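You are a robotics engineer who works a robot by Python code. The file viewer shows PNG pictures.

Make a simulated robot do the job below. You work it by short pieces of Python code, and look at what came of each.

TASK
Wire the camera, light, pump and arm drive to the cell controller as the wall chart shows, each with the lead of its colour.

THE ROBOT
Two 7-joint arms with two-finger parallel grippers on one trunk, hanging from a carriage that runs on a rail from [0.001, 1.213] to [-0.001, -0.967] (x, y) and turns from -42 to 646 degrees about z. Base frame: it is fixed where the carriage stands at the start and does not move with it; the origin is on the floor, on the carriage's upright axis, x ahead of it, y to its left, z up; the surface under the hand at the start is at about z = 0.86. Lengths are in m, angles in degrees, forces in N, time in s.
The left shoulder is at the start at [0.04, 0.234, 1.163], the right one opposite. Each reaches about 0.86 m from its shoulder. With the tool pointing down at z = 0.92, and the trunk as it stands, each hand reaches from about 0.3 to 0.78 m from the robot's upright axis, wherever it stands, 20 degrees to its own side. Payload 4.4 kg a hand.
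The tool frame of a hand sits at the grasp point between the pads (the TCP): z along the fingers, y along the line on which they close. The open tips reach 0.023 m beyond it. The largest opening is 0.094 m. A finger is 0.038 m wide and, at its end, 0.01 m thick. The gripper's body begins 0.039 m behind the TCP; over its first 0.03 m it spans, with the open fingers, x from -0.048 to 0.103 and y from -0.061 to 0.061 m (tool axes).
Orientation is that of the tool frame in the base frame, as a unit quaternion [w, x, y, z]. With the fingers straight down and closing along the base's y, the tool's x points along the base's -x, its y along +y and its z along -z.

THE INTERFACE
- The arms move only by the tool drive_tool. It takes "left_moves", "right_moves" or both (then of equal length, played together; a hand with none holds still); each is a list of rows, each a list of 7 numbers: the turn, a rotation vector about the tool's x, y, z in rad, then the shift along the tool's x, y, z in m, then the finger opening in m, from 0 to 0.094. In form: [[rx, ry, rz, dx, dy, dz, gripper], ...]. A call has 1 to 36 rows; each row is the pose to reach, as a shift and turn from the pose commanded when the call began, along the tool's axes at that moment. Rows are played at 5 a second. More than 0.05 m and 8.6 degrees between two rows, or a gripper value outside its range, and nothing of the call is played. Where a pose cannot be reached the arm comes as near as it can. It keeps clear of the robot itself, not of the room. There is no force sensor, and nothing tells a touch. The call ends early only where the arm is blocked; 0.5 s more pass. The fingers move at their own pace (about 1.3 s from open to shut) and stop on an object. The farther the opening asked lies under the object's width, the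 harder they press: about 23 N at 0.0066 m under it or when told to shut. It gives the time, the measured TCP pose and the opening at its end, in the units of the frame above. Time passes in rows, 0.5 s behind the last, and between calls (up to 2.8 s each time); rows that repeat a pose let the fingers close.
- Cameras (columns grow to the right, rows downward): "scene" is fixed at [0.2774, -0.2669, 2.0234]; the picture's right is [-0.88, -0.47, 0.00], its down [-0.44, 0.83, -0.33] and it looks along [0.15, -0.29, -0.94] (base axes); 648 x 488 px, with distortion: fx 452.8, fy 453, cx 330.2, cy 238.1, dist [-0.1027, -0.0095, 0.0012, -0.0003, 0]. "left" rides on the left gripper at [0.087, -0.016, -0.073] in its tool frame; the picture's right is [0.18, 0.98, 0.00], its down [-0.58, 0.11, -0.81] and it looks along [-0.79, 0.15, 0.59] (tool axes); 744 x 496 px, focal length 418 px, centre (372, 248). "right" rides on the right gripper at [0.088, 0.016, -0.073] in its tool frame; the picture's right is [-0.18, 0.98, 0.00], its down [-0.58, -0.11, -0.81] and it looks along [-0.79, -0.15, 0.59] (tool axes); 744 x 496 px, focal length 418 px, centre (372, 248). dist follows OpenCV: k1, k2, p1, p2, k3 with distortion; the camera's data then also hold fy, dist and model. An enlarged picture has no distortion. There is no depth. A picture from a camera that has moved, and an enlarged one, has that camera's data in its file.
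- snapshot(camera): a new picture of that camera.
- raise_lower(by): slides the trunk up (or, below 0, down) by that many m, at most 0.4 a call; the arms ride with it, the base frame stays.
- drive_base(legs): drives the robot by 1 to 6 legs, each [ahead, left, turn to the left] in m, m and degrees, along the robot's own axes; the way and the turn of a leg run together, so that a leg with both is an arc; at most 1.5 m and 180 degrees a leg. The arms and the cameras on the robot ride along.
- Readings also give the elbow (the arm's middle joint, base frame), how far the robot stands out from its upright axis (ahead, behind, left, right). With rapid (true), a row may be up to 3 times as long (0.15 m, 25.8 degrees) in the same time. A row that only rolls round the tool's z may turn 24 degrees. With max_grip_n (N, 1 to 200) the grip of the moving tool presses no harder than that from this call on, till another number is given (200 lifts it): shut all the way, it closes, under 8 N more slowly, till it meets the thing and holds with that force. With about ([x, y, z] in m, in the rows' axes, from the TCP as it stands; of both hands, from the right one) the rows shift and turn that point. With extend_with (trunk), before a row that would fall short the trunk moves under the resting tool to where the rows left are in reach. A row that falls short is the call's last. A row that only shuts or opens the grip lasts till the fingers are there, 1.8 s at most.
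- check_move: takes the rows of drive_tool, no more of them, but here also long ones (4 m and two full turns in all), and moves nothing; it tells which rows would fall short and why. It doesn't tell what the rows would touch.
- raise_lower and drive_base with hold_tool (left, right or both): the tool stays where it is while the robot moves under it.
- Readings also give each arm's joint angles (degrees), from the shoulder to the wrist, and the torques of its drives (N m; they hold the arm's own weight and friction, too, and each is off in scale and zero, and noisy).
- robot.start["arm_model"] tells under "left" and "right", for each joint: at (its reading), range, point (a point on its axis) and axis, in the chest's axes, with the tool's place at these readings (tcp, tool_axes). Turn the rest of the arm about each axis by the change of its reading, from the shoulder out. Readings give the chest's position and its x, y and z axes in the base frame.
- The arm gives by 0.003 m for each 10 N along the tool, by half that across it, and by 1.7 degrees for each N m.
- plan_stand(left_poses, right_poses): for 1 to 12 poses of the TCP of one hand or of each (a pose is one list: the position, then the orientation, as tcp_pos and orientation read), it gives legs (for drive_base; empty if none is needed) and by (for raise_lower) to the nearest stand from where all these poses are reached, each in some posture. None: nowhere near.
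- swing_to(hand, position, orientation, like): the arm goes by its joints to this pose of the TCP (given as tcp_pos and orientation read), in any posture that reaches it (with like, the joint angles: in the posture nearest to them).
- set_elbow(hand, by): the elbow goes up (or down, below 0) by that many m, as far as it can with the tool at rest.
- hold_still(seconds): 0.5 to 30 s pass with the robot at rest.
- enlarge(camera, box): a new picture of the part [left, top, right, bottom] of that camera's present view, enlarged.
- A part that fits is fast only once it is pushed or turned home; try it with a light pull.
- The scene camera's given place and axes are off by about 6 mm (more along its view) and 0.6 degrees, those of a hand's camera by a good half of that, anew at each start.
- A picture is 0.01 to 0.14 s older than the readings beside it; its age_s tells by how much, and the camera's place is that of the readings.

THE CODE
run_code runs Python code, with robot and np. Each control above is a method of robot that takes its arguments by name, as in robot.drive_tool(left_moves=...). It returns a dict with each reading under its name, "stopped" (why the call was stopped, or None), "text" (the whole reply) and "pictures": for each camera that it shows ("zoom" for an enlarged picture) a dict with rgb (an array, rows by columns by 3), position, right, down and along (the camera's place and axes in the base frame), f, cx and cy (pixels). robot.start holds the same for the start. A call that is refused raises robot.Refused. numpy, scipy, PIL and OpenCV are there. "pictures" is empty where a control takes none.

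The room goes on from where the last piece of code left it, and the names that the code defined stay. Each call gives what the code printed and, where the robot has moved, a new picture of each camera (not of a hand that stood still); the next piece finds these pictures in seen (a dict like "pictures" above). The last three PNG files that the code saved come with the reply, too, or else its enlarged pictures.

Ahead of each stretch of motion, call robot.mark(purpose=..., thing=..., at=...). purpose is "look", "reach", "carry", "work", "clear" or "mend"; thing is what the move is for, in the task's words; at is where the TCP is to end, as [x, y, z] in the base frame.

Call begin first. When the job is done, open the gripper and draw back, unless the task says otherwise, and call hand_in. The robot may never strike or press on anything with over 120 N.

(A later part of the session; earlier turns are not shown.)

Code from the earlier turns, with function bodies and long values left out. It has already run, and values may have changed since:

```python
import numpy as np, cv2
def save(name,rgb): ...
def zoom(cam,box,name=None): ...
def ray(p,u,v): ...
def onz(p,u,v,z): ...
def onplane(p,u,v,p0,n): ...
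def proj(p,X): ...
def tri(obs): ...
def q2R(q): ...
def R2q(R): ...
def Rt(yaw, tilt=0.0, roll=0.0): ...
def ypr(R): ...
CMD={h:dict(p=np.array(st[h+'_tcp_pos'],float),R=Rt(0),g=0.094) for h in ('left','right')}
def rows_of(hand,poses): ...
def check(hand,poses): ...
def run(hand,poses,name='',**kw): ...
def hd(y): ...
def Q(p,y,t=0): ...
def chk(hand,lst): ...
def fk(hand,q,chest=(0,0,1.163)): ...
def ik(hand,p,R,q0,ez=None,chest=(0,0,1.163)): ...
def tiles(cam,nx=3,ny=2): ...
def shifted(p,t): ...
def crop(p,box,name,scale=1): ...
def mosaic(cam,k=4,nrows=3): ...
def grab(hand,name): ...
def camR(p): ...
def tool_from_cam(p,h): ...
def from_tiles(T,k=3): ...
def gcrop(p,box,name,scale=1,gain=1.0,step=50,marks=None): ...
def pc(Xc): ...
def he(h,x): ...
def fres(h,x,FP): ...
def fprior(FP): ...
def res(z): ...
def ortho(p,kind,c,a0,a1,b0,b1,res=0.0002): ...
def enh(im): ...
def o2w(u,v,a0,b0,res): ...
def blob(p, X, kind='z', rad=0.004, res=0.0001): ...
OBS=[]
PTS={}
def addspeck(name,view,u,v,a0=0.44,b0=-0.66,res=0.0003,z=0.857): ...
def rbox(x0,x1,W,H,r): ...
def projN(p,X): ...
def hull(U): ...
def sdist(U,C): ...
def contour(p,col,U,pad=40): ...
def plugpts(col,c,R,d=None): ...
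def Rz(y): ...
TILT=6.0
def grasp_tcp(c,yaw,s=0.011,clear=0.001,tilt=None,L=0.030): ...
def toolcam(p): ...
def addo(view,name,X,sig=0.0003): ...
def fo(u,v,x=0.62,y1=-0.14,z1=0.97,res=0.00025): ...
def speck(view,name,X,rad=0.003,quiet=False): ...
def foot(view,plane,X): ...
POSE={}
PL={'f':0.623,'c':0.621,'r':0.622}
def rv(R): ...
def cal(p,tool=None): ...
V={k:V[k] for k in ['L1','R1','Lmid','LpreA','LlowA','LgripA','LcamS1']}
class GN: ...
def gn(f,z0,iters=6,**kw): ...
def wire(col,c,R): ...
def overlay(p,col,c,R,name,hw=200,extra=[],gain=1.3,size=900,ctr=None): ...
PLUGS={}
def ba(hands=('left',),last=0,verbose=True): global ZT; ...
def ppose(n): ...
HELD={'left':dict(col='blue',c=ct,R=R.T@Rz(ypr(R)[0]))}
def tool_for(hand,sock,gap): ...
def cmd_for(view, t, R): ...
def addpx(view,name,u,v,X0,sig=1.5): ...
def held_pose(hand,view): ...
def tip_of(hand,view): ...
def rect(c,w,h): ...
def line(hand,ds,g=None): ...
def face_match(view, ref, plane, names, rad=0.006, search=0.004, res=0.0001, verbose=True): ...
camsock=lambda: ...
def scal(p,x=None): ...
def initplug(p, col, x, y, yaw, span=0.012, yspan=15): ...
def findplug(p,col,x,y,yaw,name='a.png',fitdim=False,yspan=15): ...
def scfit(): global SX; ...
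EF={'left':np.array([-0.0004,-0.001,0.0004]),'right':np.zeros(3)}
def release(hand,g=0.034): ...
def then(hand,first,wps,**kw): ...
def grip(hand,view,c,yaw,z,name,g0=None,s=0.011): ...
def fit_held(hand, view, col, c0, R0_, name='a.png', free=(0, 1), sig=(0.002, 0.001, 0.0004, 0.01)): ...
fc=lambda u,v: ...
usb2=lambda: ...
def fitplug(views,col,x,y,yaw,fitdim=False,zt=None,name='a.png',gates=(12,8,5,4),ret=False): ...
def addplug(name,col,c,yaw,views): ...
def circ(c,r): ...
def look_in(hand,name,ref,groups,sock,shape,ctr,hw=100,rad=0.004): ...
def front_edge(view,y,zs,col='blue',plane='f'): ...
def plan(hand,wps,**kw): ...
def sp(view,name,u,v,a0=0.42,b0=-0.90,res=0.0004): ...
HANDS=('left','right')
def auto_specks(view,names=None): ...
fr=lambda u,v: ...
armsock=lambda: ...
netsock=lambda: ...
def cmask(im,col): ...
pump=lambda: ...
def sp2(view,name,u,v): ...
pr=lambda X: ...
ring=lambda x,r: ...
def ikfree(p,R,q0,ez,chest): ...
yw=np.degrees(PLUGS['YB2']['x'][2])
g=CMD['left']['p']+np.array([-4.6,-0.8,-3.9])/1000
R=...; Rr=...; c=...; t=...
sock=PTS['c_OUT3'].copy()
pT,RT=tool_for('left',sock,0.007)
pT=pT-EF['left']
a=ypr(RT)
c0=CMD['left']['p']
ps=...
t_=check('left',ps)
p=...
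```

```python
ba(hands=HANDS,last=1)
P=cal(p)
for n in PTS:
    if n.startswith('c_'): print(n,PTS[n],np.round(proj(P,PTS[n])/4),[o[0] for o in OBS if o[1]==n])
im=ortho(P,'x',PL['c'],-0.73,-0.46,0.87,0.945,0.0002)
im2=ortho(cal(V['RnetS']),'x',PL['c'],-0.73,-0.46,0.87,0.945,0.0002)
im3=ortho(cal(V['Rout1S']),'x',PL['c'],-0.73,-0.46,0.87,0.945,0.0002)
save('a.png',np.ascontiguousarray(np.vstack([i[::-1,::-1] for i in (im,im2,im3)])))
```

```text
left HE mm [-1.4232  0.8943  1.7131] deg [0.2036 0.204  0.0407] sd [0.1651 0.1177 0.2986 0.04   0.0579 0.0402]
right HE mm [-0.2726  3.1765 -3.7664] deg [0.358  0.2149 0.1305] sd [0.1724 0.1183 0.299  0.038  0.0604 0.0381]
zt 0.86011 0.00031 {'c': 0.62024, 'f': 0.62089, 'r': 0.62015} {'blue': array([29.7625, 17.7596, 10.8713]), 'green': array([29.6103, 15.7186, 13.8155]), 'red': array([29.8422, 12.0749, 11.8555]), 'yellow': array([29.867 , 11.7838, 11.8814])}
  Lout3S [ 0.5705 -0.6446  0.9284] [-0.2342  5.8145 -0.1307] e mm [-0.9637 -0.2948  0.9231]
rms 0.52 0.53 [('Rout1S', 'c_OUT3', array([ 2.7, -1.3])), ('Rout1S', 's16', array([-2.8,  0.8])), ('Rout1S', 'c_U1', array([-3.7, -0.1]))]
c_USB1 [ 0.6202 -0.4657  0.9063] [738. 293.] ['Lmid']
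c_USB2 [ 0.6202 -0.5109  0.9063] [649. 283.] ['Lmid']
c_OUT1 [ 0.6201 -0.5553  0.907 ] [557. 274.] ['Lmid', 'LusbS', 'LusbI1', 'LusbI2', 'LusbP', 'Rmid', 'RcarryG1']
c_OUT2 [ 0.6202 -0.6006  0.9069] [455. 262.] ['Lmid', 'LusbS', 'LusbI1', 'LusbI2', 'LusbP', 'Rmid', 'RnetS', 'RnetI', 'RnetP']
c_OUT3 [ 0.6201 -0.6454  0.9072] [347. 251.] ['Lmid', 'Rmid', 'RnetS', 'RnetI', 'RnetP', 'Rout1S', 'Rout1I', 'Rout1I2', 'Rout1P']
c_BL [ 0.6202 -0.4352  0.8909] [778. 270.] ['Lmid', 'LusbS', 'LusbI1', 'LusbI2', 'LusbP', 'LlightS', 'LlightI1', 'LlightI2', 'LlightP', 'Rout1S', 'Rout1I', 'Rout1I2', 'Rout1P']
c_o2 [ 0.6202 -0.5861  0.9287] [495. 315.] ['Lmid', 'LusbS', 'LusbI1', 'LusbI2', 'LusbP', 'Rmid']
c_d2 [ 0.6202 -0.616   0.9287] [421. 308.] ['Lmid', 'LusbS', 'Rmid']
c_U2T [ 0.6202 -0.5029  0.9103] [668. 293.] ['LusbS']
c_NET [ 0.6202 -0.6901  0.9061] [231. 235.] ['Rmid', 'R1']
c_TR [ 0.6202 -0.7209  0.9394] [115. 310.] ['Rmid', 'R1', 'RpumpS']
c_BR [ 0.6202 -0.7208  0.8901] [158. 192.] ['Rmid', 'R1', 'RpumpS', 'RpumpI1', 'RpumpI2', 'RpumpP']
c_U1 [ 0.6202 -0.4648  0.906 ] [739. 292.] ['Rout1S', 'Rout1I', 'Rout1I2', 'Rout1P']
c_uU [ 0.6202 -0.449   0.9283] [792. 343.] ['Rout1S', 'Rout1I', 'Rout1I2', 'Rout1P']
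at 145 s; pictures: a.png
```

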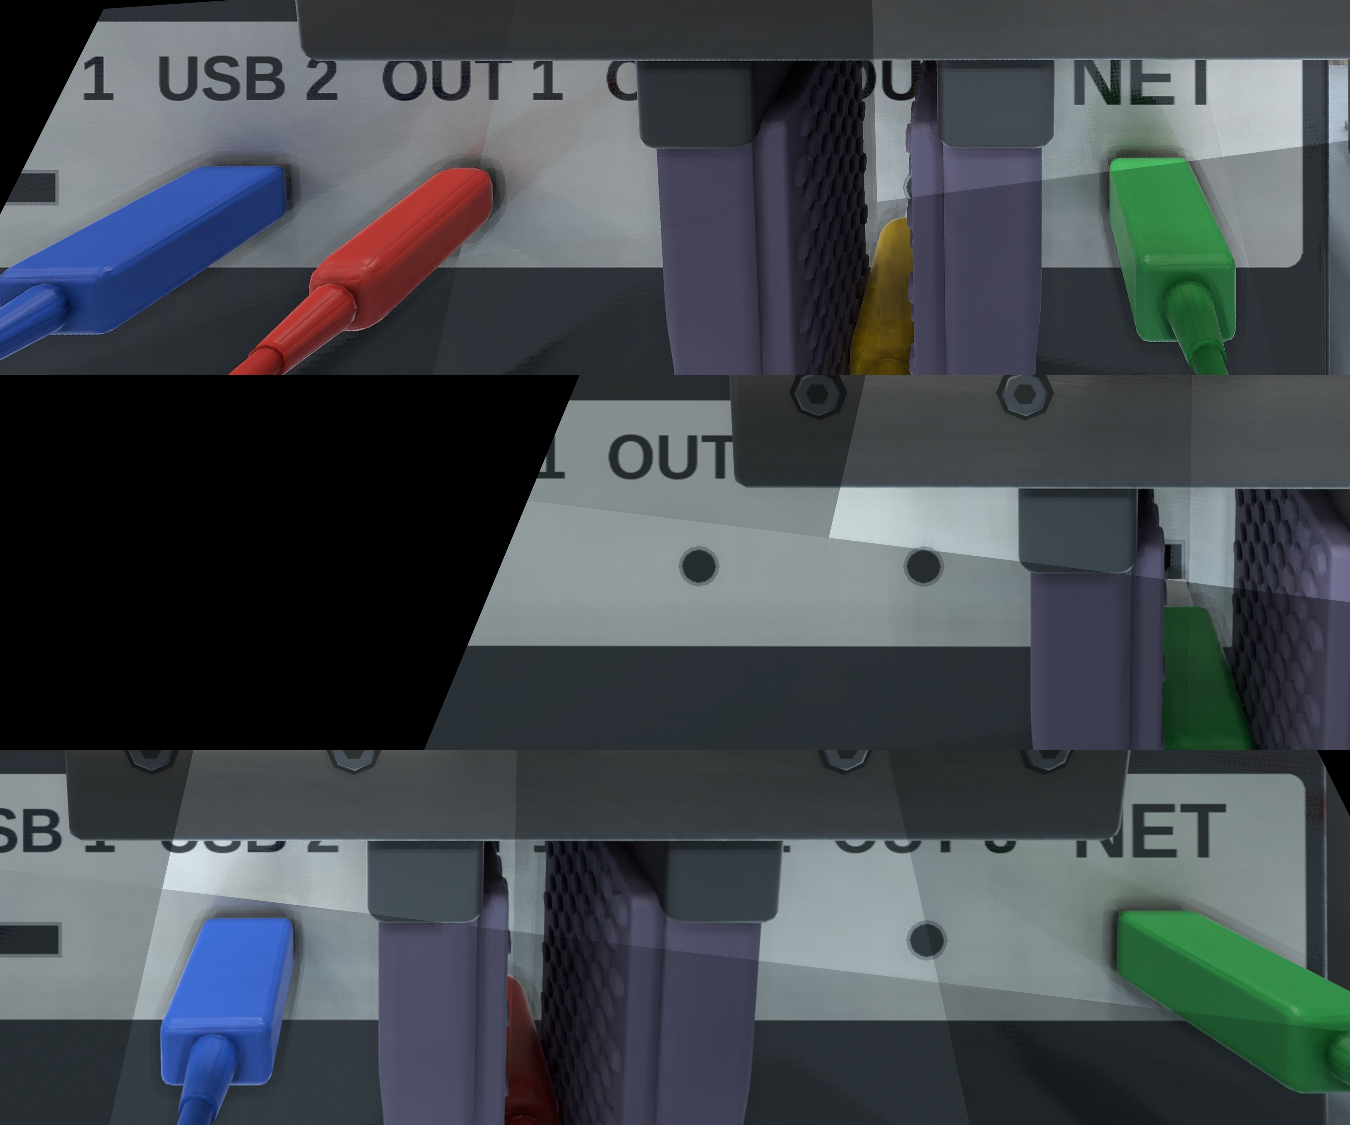

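```python
new={'c_nT':((-0.7012,0.9252),'Rout1S',['Rmid']),'c_1o':((-0.5694,0.9262),'LusbS',['RnetS','Lmid','Rmid']),'c_2u':((-0.5244,0.927),'Lmid',['Rmid']),'c_1u':((-0.4796,0.927),'Lmid',['Rmid']),'c_U1r':((-0.4712,0.9065),'Rout1S',['Lmid'])}
ims=[]
for n,(yz,ref,others) in new.items():
    row=[ortho(cal(V[v]),'x',PL['c'],yz[0]-0.008,yz[0]+0.008,yz[1]-0.008,yz[1]+0.008,0.0001)[:160,:160][::-1,::-1] for v in ['Lout3S','Lmid','Rmid','LusbS','RnetS','Rout1S']]
    ims.append(np.hstack(row))
X=PTS['c_BR'];ims.append(np.hstack([ortho(cal(V[v]),'x',PL['c'],X[1]-0.008,X[1]+0.008,X[2]-0.008,X[2]+0.008,0.0001)[:160,:160][::-1,::-1] for v in ['Lout3S','Lmid','Rmid','LusbS','RnetS','Rout1S']]))
X=PTS['c_OUT3'];ims.append(np.hstack([ortho(cal(V[v]),'x',PL['c'],X[1]-0.008,X[1]+0.008,X[2]-0.008,X[2]+0.008,0.0001)[:160,:160][::-1,::-1] for v in ['Lout3S','Lmid','Rmid','LusbS','RnetS','Rout1S']]))
save('a.png',np.ascontiguousarray(np.vstack(ims)))
```

```text
at 145 s; pictures: a.png
```

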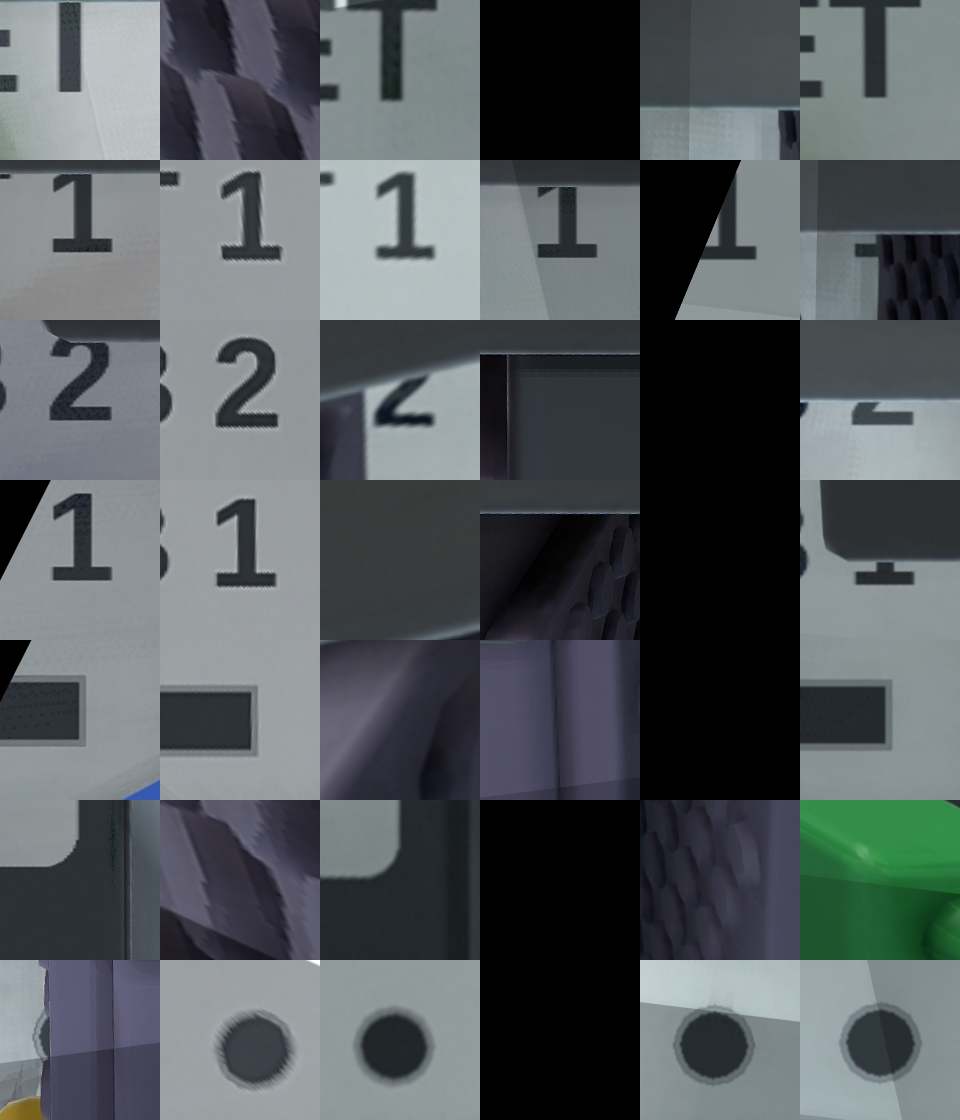

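```python
x=PL['c']
def mk(n,yz,ref,others,rad=0.004):
    addo(ref,n,np.r_[x,yz],0.0002)
    for v in others: face_match(v,ref,'c',[n],rad=rad,search=0.002)
mk('c_nT',(-0.7004,0.9245),'Rout1S',['Rmid','Lout3S'])
mk('c_1o',(-0.5698,0.9255),'LusbS',['Lmid','Rmid','Lout3S'],rad=0.0045)
mk('c_2u',(-0.5250,0.9262),'Lmid',['Lout3S'],rad=0.0045)
mk('c_1u',(-0.4800,0.927),'Lmid',['Lout3S'],rad=0.005)
mk('c_U1r',(-0.4716,0.9068),'Rout1S',['Lmid','Lout3S'],rad=0.004)
face_match('Lout3S','Rmid','c',['c_BR'],rad=0.004,search=0.002)
auto_specks('Lout3S')
ba(hands=HANDS,last=1)
sock=PTS['c_OUT3']
print('tip',tip_of('left','Lout3S'),'sock',sock,(sock-tip_of('left','Lout3S'))*1000)
ims=[]
for v in ['Lout3S','Lmid','Rmid','RnetS','Rout1S']:
    im=ortho(cal(V[v]),'x',PL['c'],sock[1]-0.007,sock[1]+0.007,sock[2]-0.007,sock[2]+0.007,0.00005)[:280,:280][::-1,::-1].copy()
    cv2.circle(im,(140,140),80,(255,0,0),1);ims.append(im)
a=overlay(cal(p),'yellow',*held_pose('left','Lout3S'),None,hw=175,extra=[circ(sock,0.0039)],ctr=(1450,900),size=700)
b=overlay(toolcam(p),'yellow',HELD['left']['c'],HELD['left']['R'],None,hw=300,size=700)
save('a.png',np.vstack([np.hstack(ims),np.hstack([a,b])]))
```

```text
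c_nT 0.99 [ 0.   0.4 -0.3]
c_nT 0.99 [0.  0.5 0.6]
c_1o 0.99 [ 0.  -0.4 -0.2]
c_1o 0.96 [ 0.   0.2 -0.2]
c_1o 0.99 [0.  0.5 0.5]
c_2u 0.99 [0.  0.6 0.7]
c_1u 0.89 [0.  0.3 0.6]
c_U1r 0.98 [ 0.  -0.6 -0.6]
c_U1r 0.98 [0.  0.6 0.4]
c_BR 0.95 [0.  0.1 1.1]
Lout3S specks ['s3', 's4', 's12', 's16']
left HE mm [-1.5112  0.9234  1.6064] deg [0.2107 0.2698 0.0529] sd [0.1624 0.111  0.2975 0.0378 0.0558 0.0378]
right HE mm [-0.288   3.1257 -3.8233] deg [0.3399 0.2318 0.1166] sd [0.1711 0.1157 0.2984 0.037  0.0596 0.0373]
zt 0.85997 0.00031 {'c': 0.62008, 'f': 0.62091, 'r': 0.62022} {'blue': array([29.7662, 17.7754, 10.8916]), 'green': array([29.6387, 15.7385, 13.8362]), 'red': array([29.8627, 12.0872, 11.8718]), 'yellow': array([29.8716, 11.7957, 11.8866])}
  Lout3S [ 0.5703 -0.6448  0.9282] [-0.2853  5.7141 -0.1182] e mm [-1.1877 -0.4327  0.6825]
rms 0.51 0.54 [('Rout1S', 's16', array([-2.7,  0.3])), ('Rout1S', 'c_U1', array([-3.8, -0.1]))]
tip [ 0.6121 -0.6452  0.9075] sock [ 0.6199 -0.6453  0.9072] [ 7.8503 -0.1095 -0.3036]
at 145 s; pictures: a.png
```

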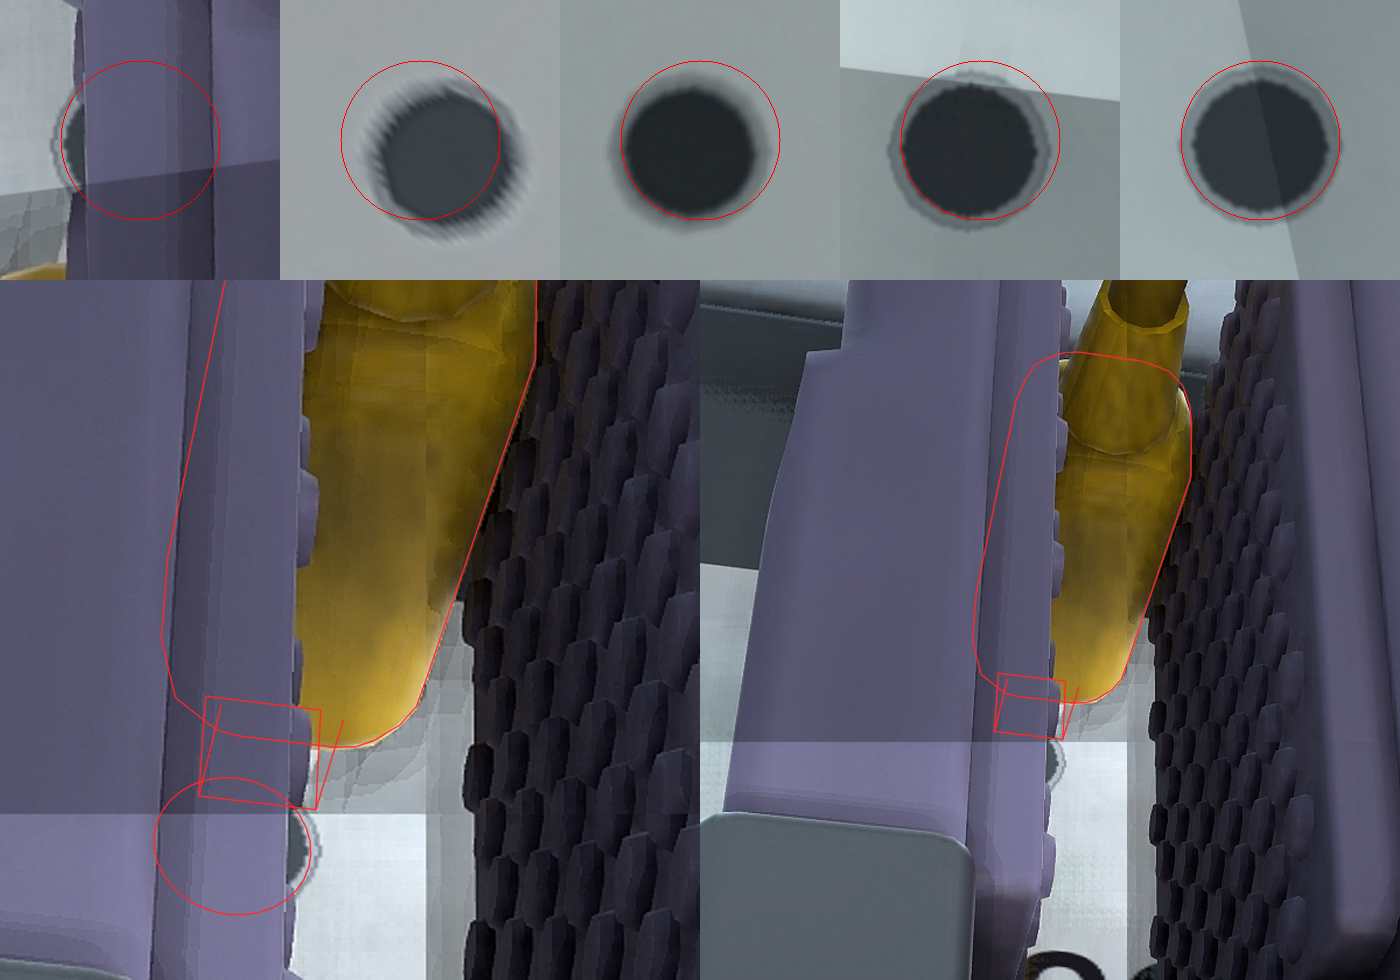

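```python
robot.mark(purpose="work",thing="yellow plug into OUT 3",at=[0.5865,-0.6445,0.9275])
r=run('left',line('left',[(2,0.3,-0.5),(5,0.3,-0.6),(8,0.3,-0.6),(11.5,0.3,-0.7),(15,0.3,-0.8)]),'out3I1')
OG3=[('c',['c_nT','c_BR','c_U1r'])]
look_in('left','Lout3I1','Lout3S',OG3,lambda:PTS['c_OUT3']+[0,0.00035,-0.0003],(0.0039,),(1450,960),rad=0.004)
```

```text
out3I1 t 146.6 stopped None n 5 tcp [ 0.5813 -0.6437  0.9287] err mm [-5.2091  0.3323  2.007 ] ypr [-0.2289  5.6161  0.0112] open 0.011
   joints [78.1, 0.0, -83.7, 66.9, 71.4, -88.6, 65.9] tq [32.51, 0.13, 10.81, -0.4, -1.15, 0.7, -0.16] elbow [0.4042, -0.3584, 1.0904] chest [-0.0017, -0.5633, 1.1664]
c_nT 1.0 [ 0.   0.2 -0.9]
c_BR 0.99 [ 0.   0.3 -0.9]
c_U1r 0.32 [ 0.  -0.7 -4. ]
left HE mm [-1.5118  0.9269  1.603 ] deg [0.2124 0.2705 0.0545] sd [0.1624 0.1109 0.2974 0.0377 0.0557 0.0378]
right HE mm [-0.2915  3.1226 -3.8259] deg [0.3384 0.2336 0.1151] sd [0.1708 0.1156 0.2984 0.037  0.0594 0.0373]
zt 0.85996 0.00031 {'c': 0.62008, 'f': 0.62091, 'r': 0.62022} {'blue': array([29.7659, 17.7756, 10.8921]), 'green': array([29.6397, 15.7394, 13.8369]), 'red': array([29.8638, 12.0879, 11.8727]), 'yellow': array([29.8724, 11.7963, 11.8869])}
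  Lout3I1 [ 0.5814 -0.6448  0.928 ] [-0.1971  5.687   0.0034] e mm [-5.0899 -0.7355  1.2707]
rms 0.51 0.54 [('Rout1S', 's16', array([-2.7,  0.3])), ('Rout1S', 'c_U1', array([-3.8, -0.1]))]
tip [ 0.6232 -0.6451  0.9073] sock-tip mm [-3.2393  0.1494 -0.3819] front edge 0.9400000000000004
at 147 s; pictures: scene, left, a.png
```

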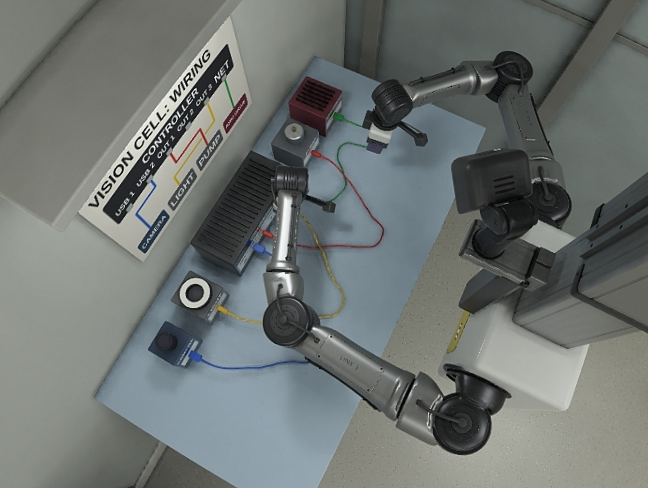

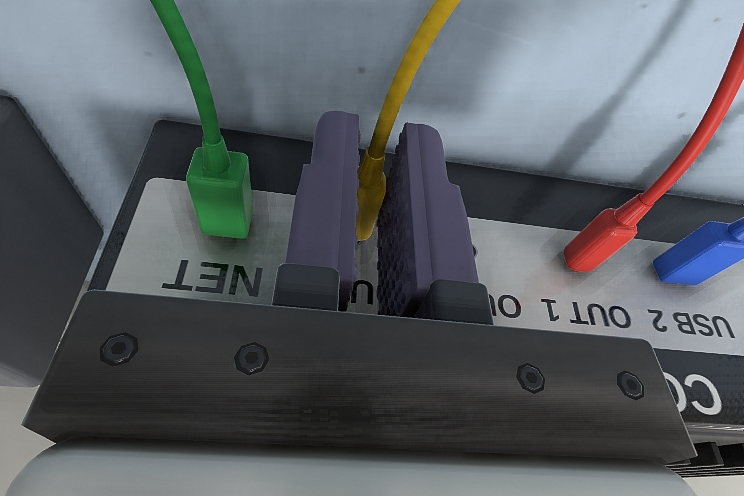

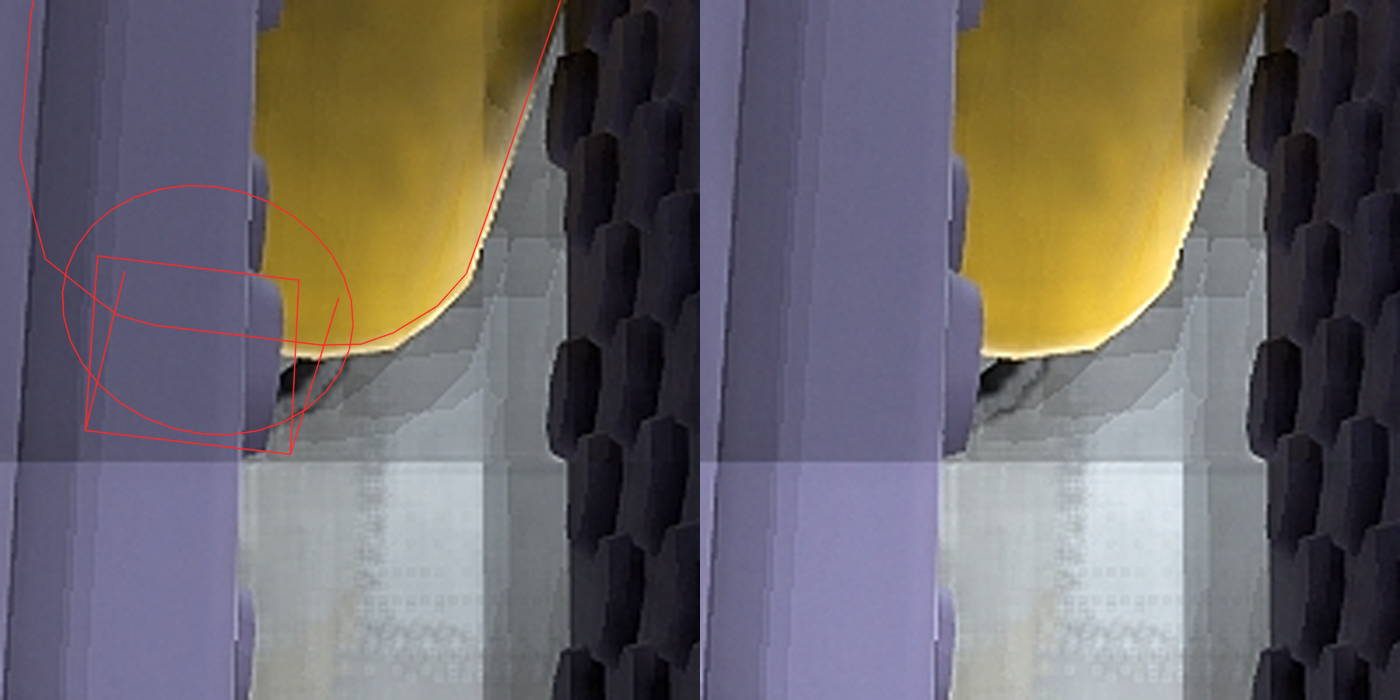

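```python
for n in ['LlightS','LlightI1','LlightI2','LlightP','RpumpS','RpumpI1','RpumpI2','RpumpP','Rout1S','Rout1I','Rout1I2','Rout1P','Lout3S','Lout3I1']:
    t,R_=POSE[n];h=V[n]['hand'];print(n,'true',t,'cmd',V[n]['cmd']['p'],'e',np.round((t-V[n]['cmd']['p'])*1000,1),np.round(ypr(R_),2),'tq',V[n]['read'][h+'_joint torques'])
ims=[gcrop(V[n],[1350,860,1550,1060],None,scale=1.75,gain=1.3) for n in ['LgripYA','LlightS','LlightI1','LlightI2']]
ims2=[gcrop(V[n],[1350,860,1550,1060],None,scale=1.75,gain=1.3) for n in ['LgripYB','Lout3S','Lout3I1','LlightP']]
save('a.png',np.vstack([np.hstack(ims),np.hstack(ims2)]))
```

```text
LlightS true [ 0.5713 -0.3273  0.9275] cmd [ 0.5718 -0.327   0.9268] e [-0.6 -0.3  0.7] [-0.12  5.93  0.08] tq [29.22, 0.73, 13.24, 1.32, -0.27, 0.12, -0.01]
LlightI1 true [ 0.582  -0.3277  0.9277] cmd [ 0.5863 -0.3275  0.9262] e [-4.3 -0.2  1.5] [-0.19  5.72  0.16] tq [29.53, -0.54, 13.19, -1.7, -1.04, 0.63, -0.06]
LlightI2 true [ 0.587 -0.328  0.928] cmd [ 0.5955 -0.3275  0.9258] e [-8.5 -0.5  2.2] [-0.17  5.13  0.23] tq [31.13, 0.55, 13.36, -4.08, -2.26, 1.66, -0.13]
LlightP true [ 0.5865 -0.3279  0.9275] cmd [ 0.5851 -0.3271  0.9269] e [ 1.4 -0.8  0.5] [-0.2   6.05  0.15] tq [30.85, 1.53, 12.64, 3.39, 0.34, -0.34, 0.04]
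RpumpS true [ 0.5721 -0.8274  0.9273] cmd [ 0.5714 -0.8274  0.9277] e [ 0.6  0.  -0.4] [-0.11  6.02 -0.27] tq [28.24, 1.33, 8.11, 1.65, 0.03, -0.13, -0.03]
RpumpI1 true [ 0.5828 -0.8275  0.9275] cmd [ 0.5859 -0.8276  0.927 ] e [-3.2  0.1  0.4] [ 0.13  5.93 -0.14] tq [28.42, 2.16, 7.37, -0.88, -1.22, 0.7, 0.06]
RpumpI2 true [ 0.5878 -0.8274  0.9277] cmd [ 0.5944 -0.8277  0.9266] e [-6.7  0.3  1.1] [0.15 5.54 0.05] tq [28.75, 1.51, 7.87, -3.13, -2.13, 1.7, 0.09]
RpumpP true [ 0.5874 -0.8273  0.9273] cmd [ 0.5852 -0.8275  0.9277] e [ 2.2  0.2 -0.5] [0.02 6.31 0.  ] tq [27.37, 2.48, 8.06, 2.6, 0.3, -0.5, -0.03]
Rout1S true [ 0.5698 -0.5559  0.927 ] cmd [ 0.5687 -0.5553  0.9273] e [ 1.1 -0.6 -0.3] [0.21 7.23 0.06] tq [31.88, -0.56, 7.7, 2.7, -0.08, -0.09, -0.03]
Rout1I true [ 0.5857 -0.5552  0.9276] cmd [ 0.5919 -0.5552  0.9266] e [-6.3 -0.   1. ] [0.28 6.74 0.1 ] tq [32.75, 1.89, 7.45, -2.59, -2.31, 1.2, -0.14]
Rout1I2 true [ 0.5857 -0.555   0.9277] cmd [ 0.5941 -0.5555  0.9266] e [-8.4  0.4  1. ] [0.32 6.46 0.06] tq [33.85, 2.44, 7.68, -3.55, -3.0, 1.74, -0.25]
Rout1P true [ 0.5852 -0.555   0.9271] cmd [ 0.5834 -0.555   0.9276] e [ 1.8 -0.  -0.5] [0.19 7.28 0.15] tq [31.48, -0.44, 7.71, 2.87, 0.1, -0.26, 0.04]
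Lout3S true [ 0.5703 -0.6447  0.9281] cmd [ 0.5715 -0.6443  0.9275] e [-1.2 -0.4  0.7] [-0.28  5.71 -0.11] tq [31.85, -1.85, 11.74, 1.4, -0.18, 0.09, 0.23]
Lout3I1 true [ 0.5814 -0.6448  0.928 ] cmd [ 0.5865 -0.644   0.9267] e [-5.1 -0.7  1.3] [-0.2   5.69  0.  ] tq [32.51, 0.13, 10.81, -0.4, -1.15, 0.7, -0.16]
at 147 s; pictures: a.png
```

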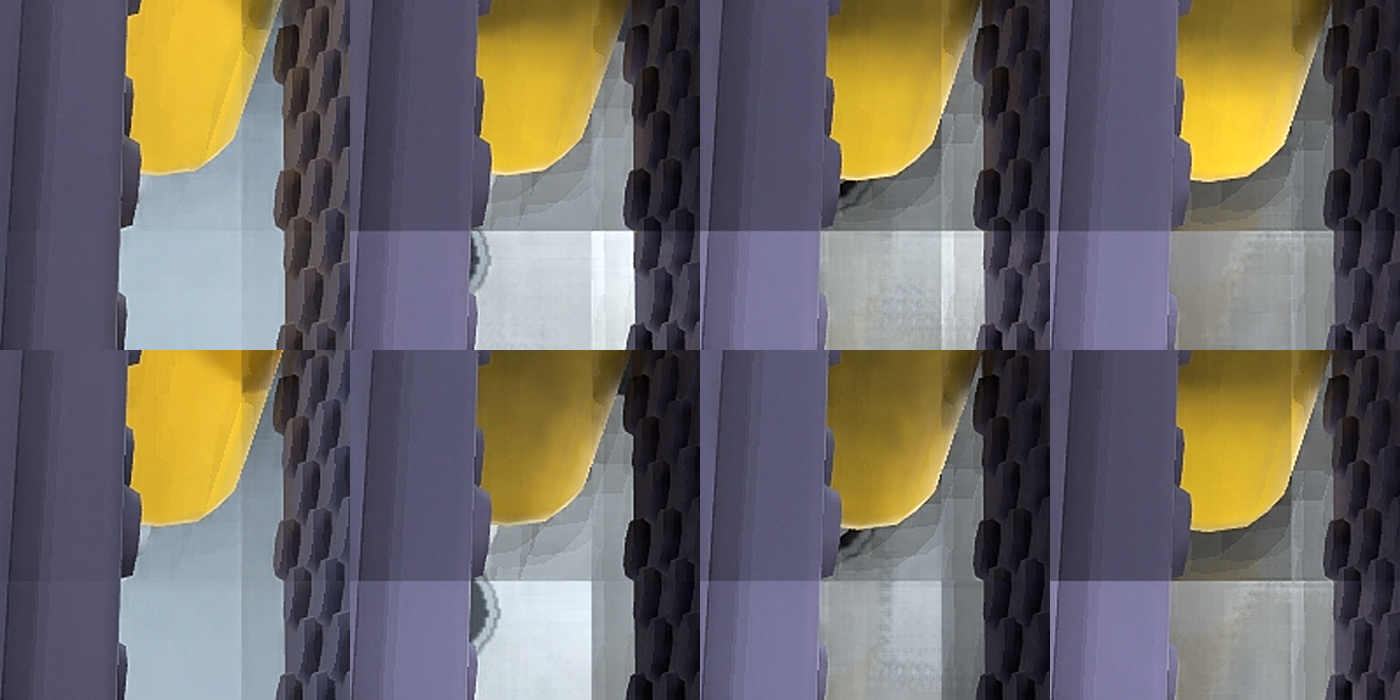

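```python
r=run('left',line('left',[(3.2,0,-0.1),(6.5,0,-0.2),(9.5,0,-0.3),(9.5,0,-0.3)]),'out3I2')
OG3=[('c',['c_nT','c_BR','c_1o','c_2u'])]
look_in('left','Lout3I2','Lout3S',OG3,lambda:PTS['c_OUT3']+[0,0.00035,-0.0003],(0.0039,),(1450,960),rad=0.004)
```

```text
out3I2 t 147.5 stopped None n 4 tcp [ 0.5857 -0.6439  0.929 ] err mm [-10.3091   0.1323   2.607 ] ypr [-0.3381  5.2724  0.1303] open 0.011
   joints [78.3, -0.9, -83.4, 64.3, 71.7, -88.6, 64.1] tq [33.72, 0.96, 10.83, -3.34, -2.34, 1.51, -0.07] elbow [0.4062, -0.3659, 1.0902] chest [-0.0021, -0.5623, 1.1652]
c_nT 0.97 [0.  1.  0.2]
c_BR 0.99 [0.  1.2 0.5]
c_1o 0.99 [ 0.  -0.2  0.3]
c_2u 0.99 [ 0.  -0.7  0.3]
left HE mm [-1.5104  0.9288  1.5974] deg [0.2153 0.2718 0.0541] sd [0.1619 0.1098 0.2973 0.0372 0.0556 0.0373]
right HE mm [-0.2857  3.1174 -3.8268] deg [0.336  0.2313 0.1128] sd [0.1705 0.1155 0.2984 0.0369 0.0593 0.0372]
zt 0.85997 0.00031 {'c': 0.62009, 'f': 0.62091, 'r': 0.62022} {'blue': array([29.7645, 17.775 , 10.8924]), 'green': array([29.6416, 15.7401, 13.8376]), 'red': array([29.8652, 12.0882, 11.8733]), 'yellow': array([29.8723, 11.7964, 11.8865])}
  Lout3I2 [ 0.5868 -0.6448  0.9281] [-0.3378  5.2649  0.0728] e mm [-9.2459 -0.7887  1.6856]
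rms 0.5 0.54 [('Rout1S', 's16', array([-2.8,  0.3])), ('Rout1S', 'c_U1', array([-3.8, -0.1]))]
tip [ 0.6284 -0.6452  0.9071] sock-tip mm [-8.4227  0.3049 -0.1833] front edge 4.0
at 148 s; pictures: scene, left, a.png
```

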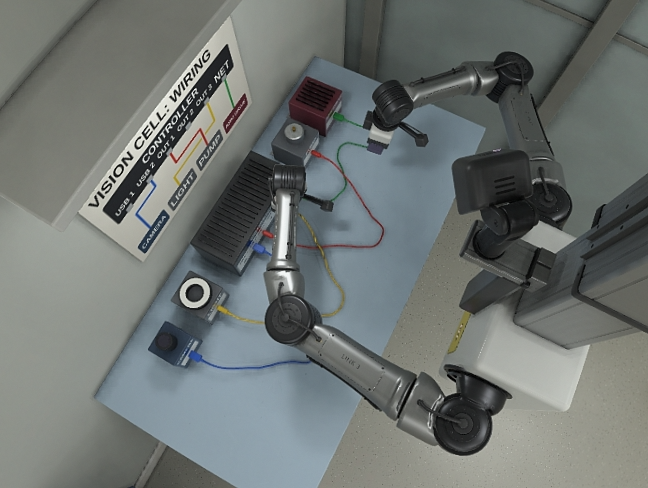

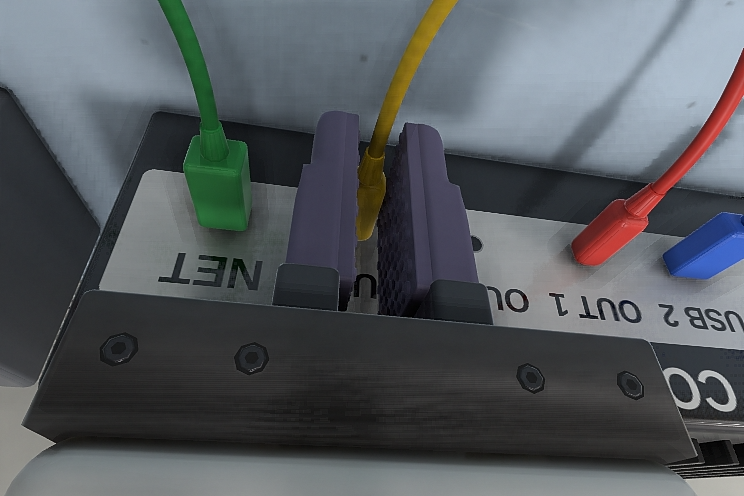

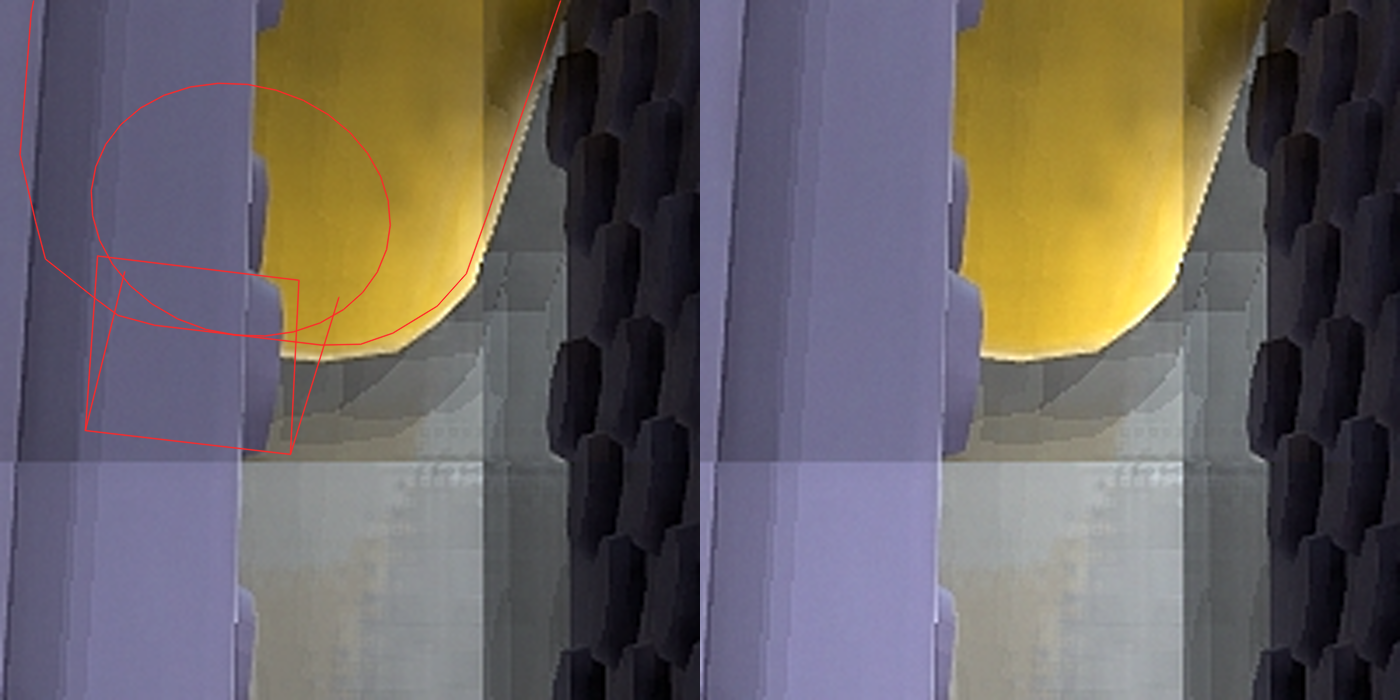

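```python
robot.mark(purpose="work",thing="yellow plug in OUT 3 (light pull check)",at=[0.5856,-0.644,0.9275])
r=run('left',line('left',[(-3.6,0.1,0.4),(-7.6,0.2,0.8),(-10.5,0.2,1.0)]),'out3P')
look_in('left','Lout3P','Lout3I2',OG3,lambda:PTS['c_OUT3']+[0,0.00035,-0.0003],(0.0039,),(1450,960),rad=0.004)
```

```text
out3P t 148.4 stopped None n 3 tcp [ 0.5854 -0.6438  0.9285] err mm [-0.1091  0.0323  1.107 ] ypr [-0.2405  5.8454 -0.2171] open 0.011
   joints [78.9, 0.1, -84.8, 66.5, 72.5, -87.6, 65.6] tq [31.93, -0.89, 11.2, 3.27, 0.21, -0.23, 0.08] elbow [0.4069, -0.3586, 1.0939] chest [0.0012, -0.5644, 1.1637]
c_nT 0.99 [ 0.  -0.5 -1.1]
c_BR 0.99 [ 0.  -0.5 -1.1]
c_1o 1.0 [ 0.   0.  -1.1]
c_2u 1.0 [ 0.   0.3 -1.1]
left HE mm [-1.5204  0.9395  1.6033] deg [0.2168 0.2731 0.0601] sd [0.1616 0.109  0.2972 0.0368 0.0555 0.037 ]
right HE mm [-0.2968  3.1158 -3.8244] deg [0.3355 0.2345 0.1117] sd [0.1703 0.1154 0.2984 0.0368 0.0591 0.0371]
zt 0.85996 0.0003 {'c': 0.62006, 'f': 0.62091, 'r': 0.62021} {'blue': array([29.7638, 17.7749, 10.8923]), 'green': array([29.6414, 15.7405, 13.8375]), 'red': array([29.865 , 12.0885, 11.8737]), 'yellow': array([29.8714, 11.7961, 11.8869])}
  Lout3P [ 0.5864 -0.6447  0.9276] [-0.3205  5.9724 -0.1616] e mm [ 0.8725 -0.8675  0.2376]
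rms 0.5 0.54 [('Rout1S', 's16', array([-2.8,  0.3])), ('Rout1S', 'c_U1', array([-3.8, -0.1]))]
tip [ 0.6282 -0.6452  0.9072] sock-tip mm [-8.3173  0.2614 -0.2646] front edge 3.880000000000001
at 148 s; pictures: scene, right, a.png
```

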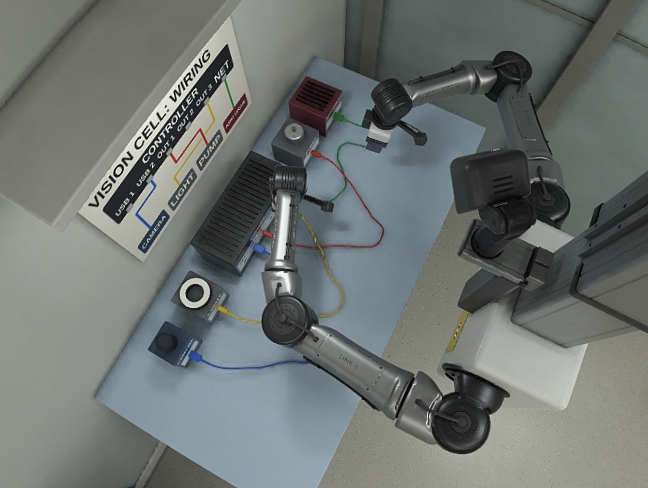

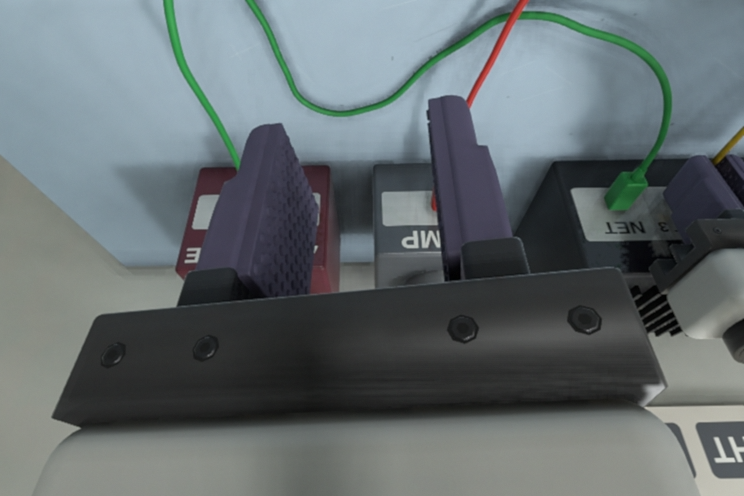

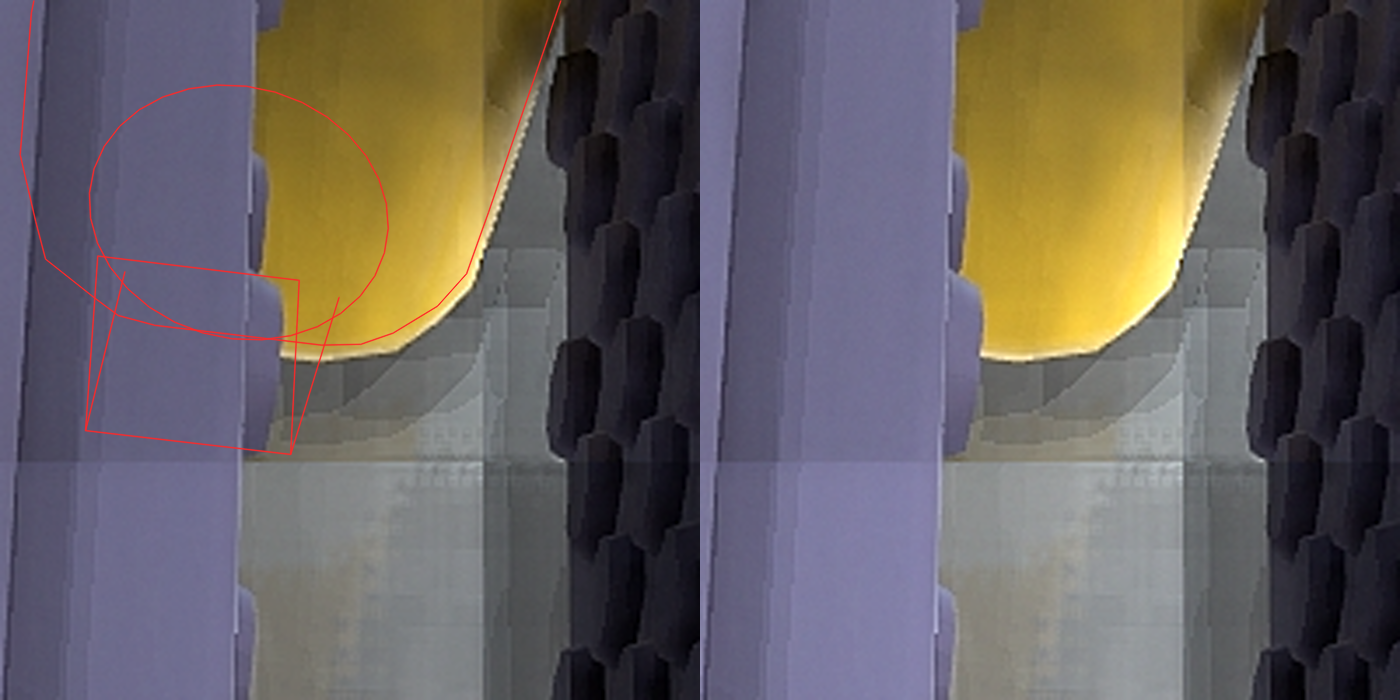

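```python
robot.mark(purpose="clear",thing="yellow plug in OUT 3",at=[0.44,-0.42,1.06])
r=run('left',line('left',[(0.8,0,0)],g=0.027),'out3R')
p=grab('left','Lout3R')
gcrop(p,[700,500,2900,1350],'a.png',scale=0.6,gain=1.2)
ps=line('left',[(-1,0,3),(-7,0,14),(-20,0,29)],g=0.027)
ps=then('left',ps,[(np.array([0.52,-0.60,1.0]),(-2,6),0.04),(np.array([0.44,-0.42,1.06]),(-8,6),0.07)],vmax=0.045)
for q,R_,g in ps: print(q,g)
print(check('left',ps))
```

```text
out3R t 149.3 stopped None n 1 tcp [ 0.5848 -0.6443  0.9269] err mm [-1.5091 -0.4677 -0.493 ] ypr [ 0.331  6.073 -0.247] open 0.0269
   joints [78.9, 0.2, -84.8, 66.7, 72.4, -87.7, 66.3] tq [33.16, -1.23, 11.07, 1.99, -0.1, -0.07, 0.04] elbow [0.4054, -0.3595, 1.0952] chest [0.0007, -0.5642, 1.1638]
[ 0.5853 -0.6438  0.9304] 0.027
[ 0.5793 -0.6438  0.9414] 0.027
[ 0.5663 -0.6438  0.9564] 0.027
[ 0.5614 -0.6401  0.9612] 0.07
[ 0.5468 -0.6283  0.9754] 0.07
[ 0.5257 -0.6073  0.9951] 0.07
[ 0.5072 -0.5816  1.0106] 0.07
[ 0.4899 -0.5532  1.0249] 0.07
[ 0.4739 -0.5218  1.0377] 0.07
[ 0.4596 -0.4875  1.0484] 0.07
[ 0.448  -0.4521  1.056 ] 0.07
[ 0.4418 -0.4282  1.0592] 0.07
[ 0.44 -0.42  1.06] 0.07
every row is in reach
at 149 s; pictures: scene, left, a.png
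```

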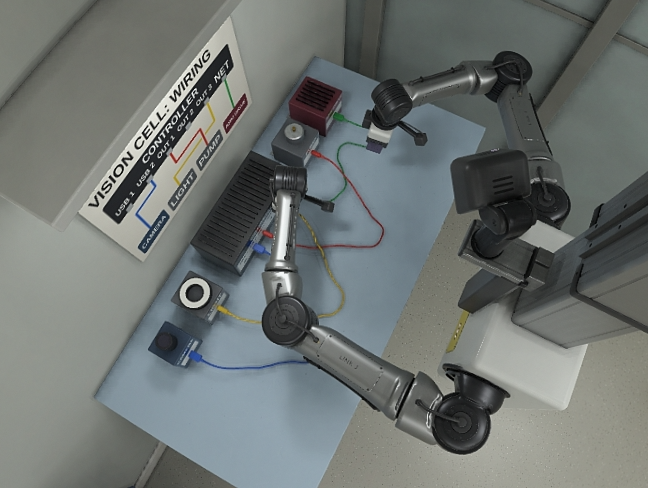

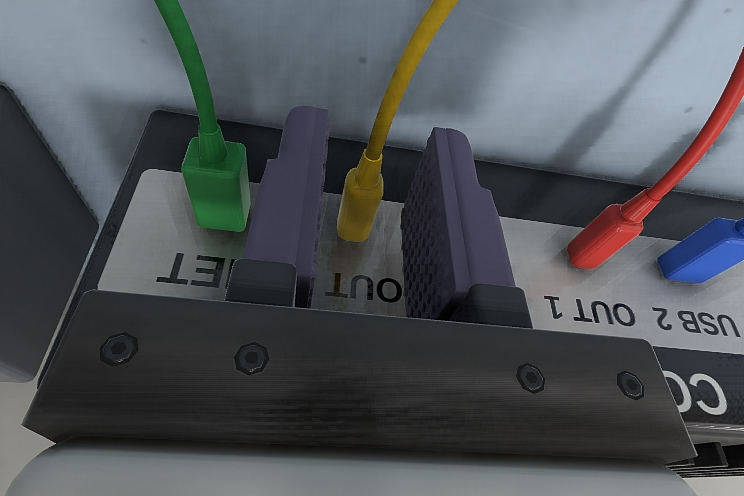

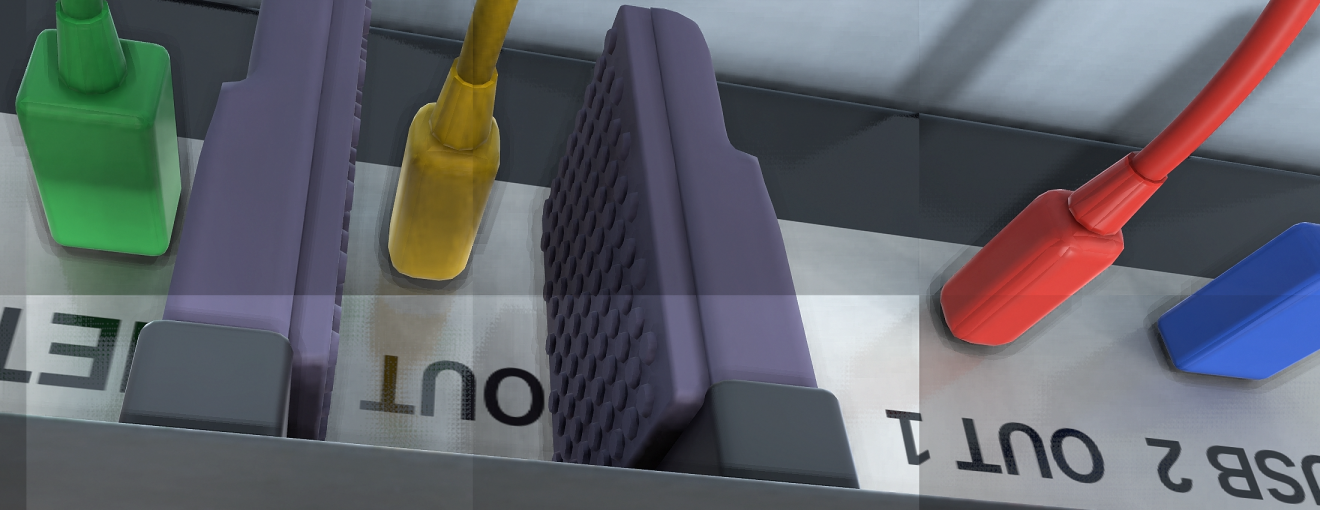

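```python
r=run('left',ps,'lpark');print([l for l in r['text'].split('\n') if 'reach' in l])
z=zoom('scene',[130,60,410,400]);zc=scal(z)
save('a.png',z['rgb'])
z=zoom('scene',[75,10,265,275],'b.png')
p=grab('left','Lend')
save('c.png',np.ascontiguousarray(cv2.resize(p['rgb'][:1300],None,fx=0.5,fy=0.5,interpolation=cv2.INTER_AREA)[::-1,::-1]))
```

```text
lpark t 152.3 stopped None n 13 tcp [ 0.4382 -0.4208  1.0619] err mm [-1.8 -0.8  1.9] ypr [-7.8033  5.7367  0.1615] open 0.07
   joints [88.0, 40.6, -76.8, 121.8, 89.4, -99.2, 72.5] tq [25.48, -0.44, 12.63, -0.59, -0.18, -0.12, 0.01] elbow [0.3432, -0.1085, 1.1583] chest [-0.0007, -0.5645, 1.1619]
[]
at 152 s; pictures: scene, left, a.png, b.png, c.png
```

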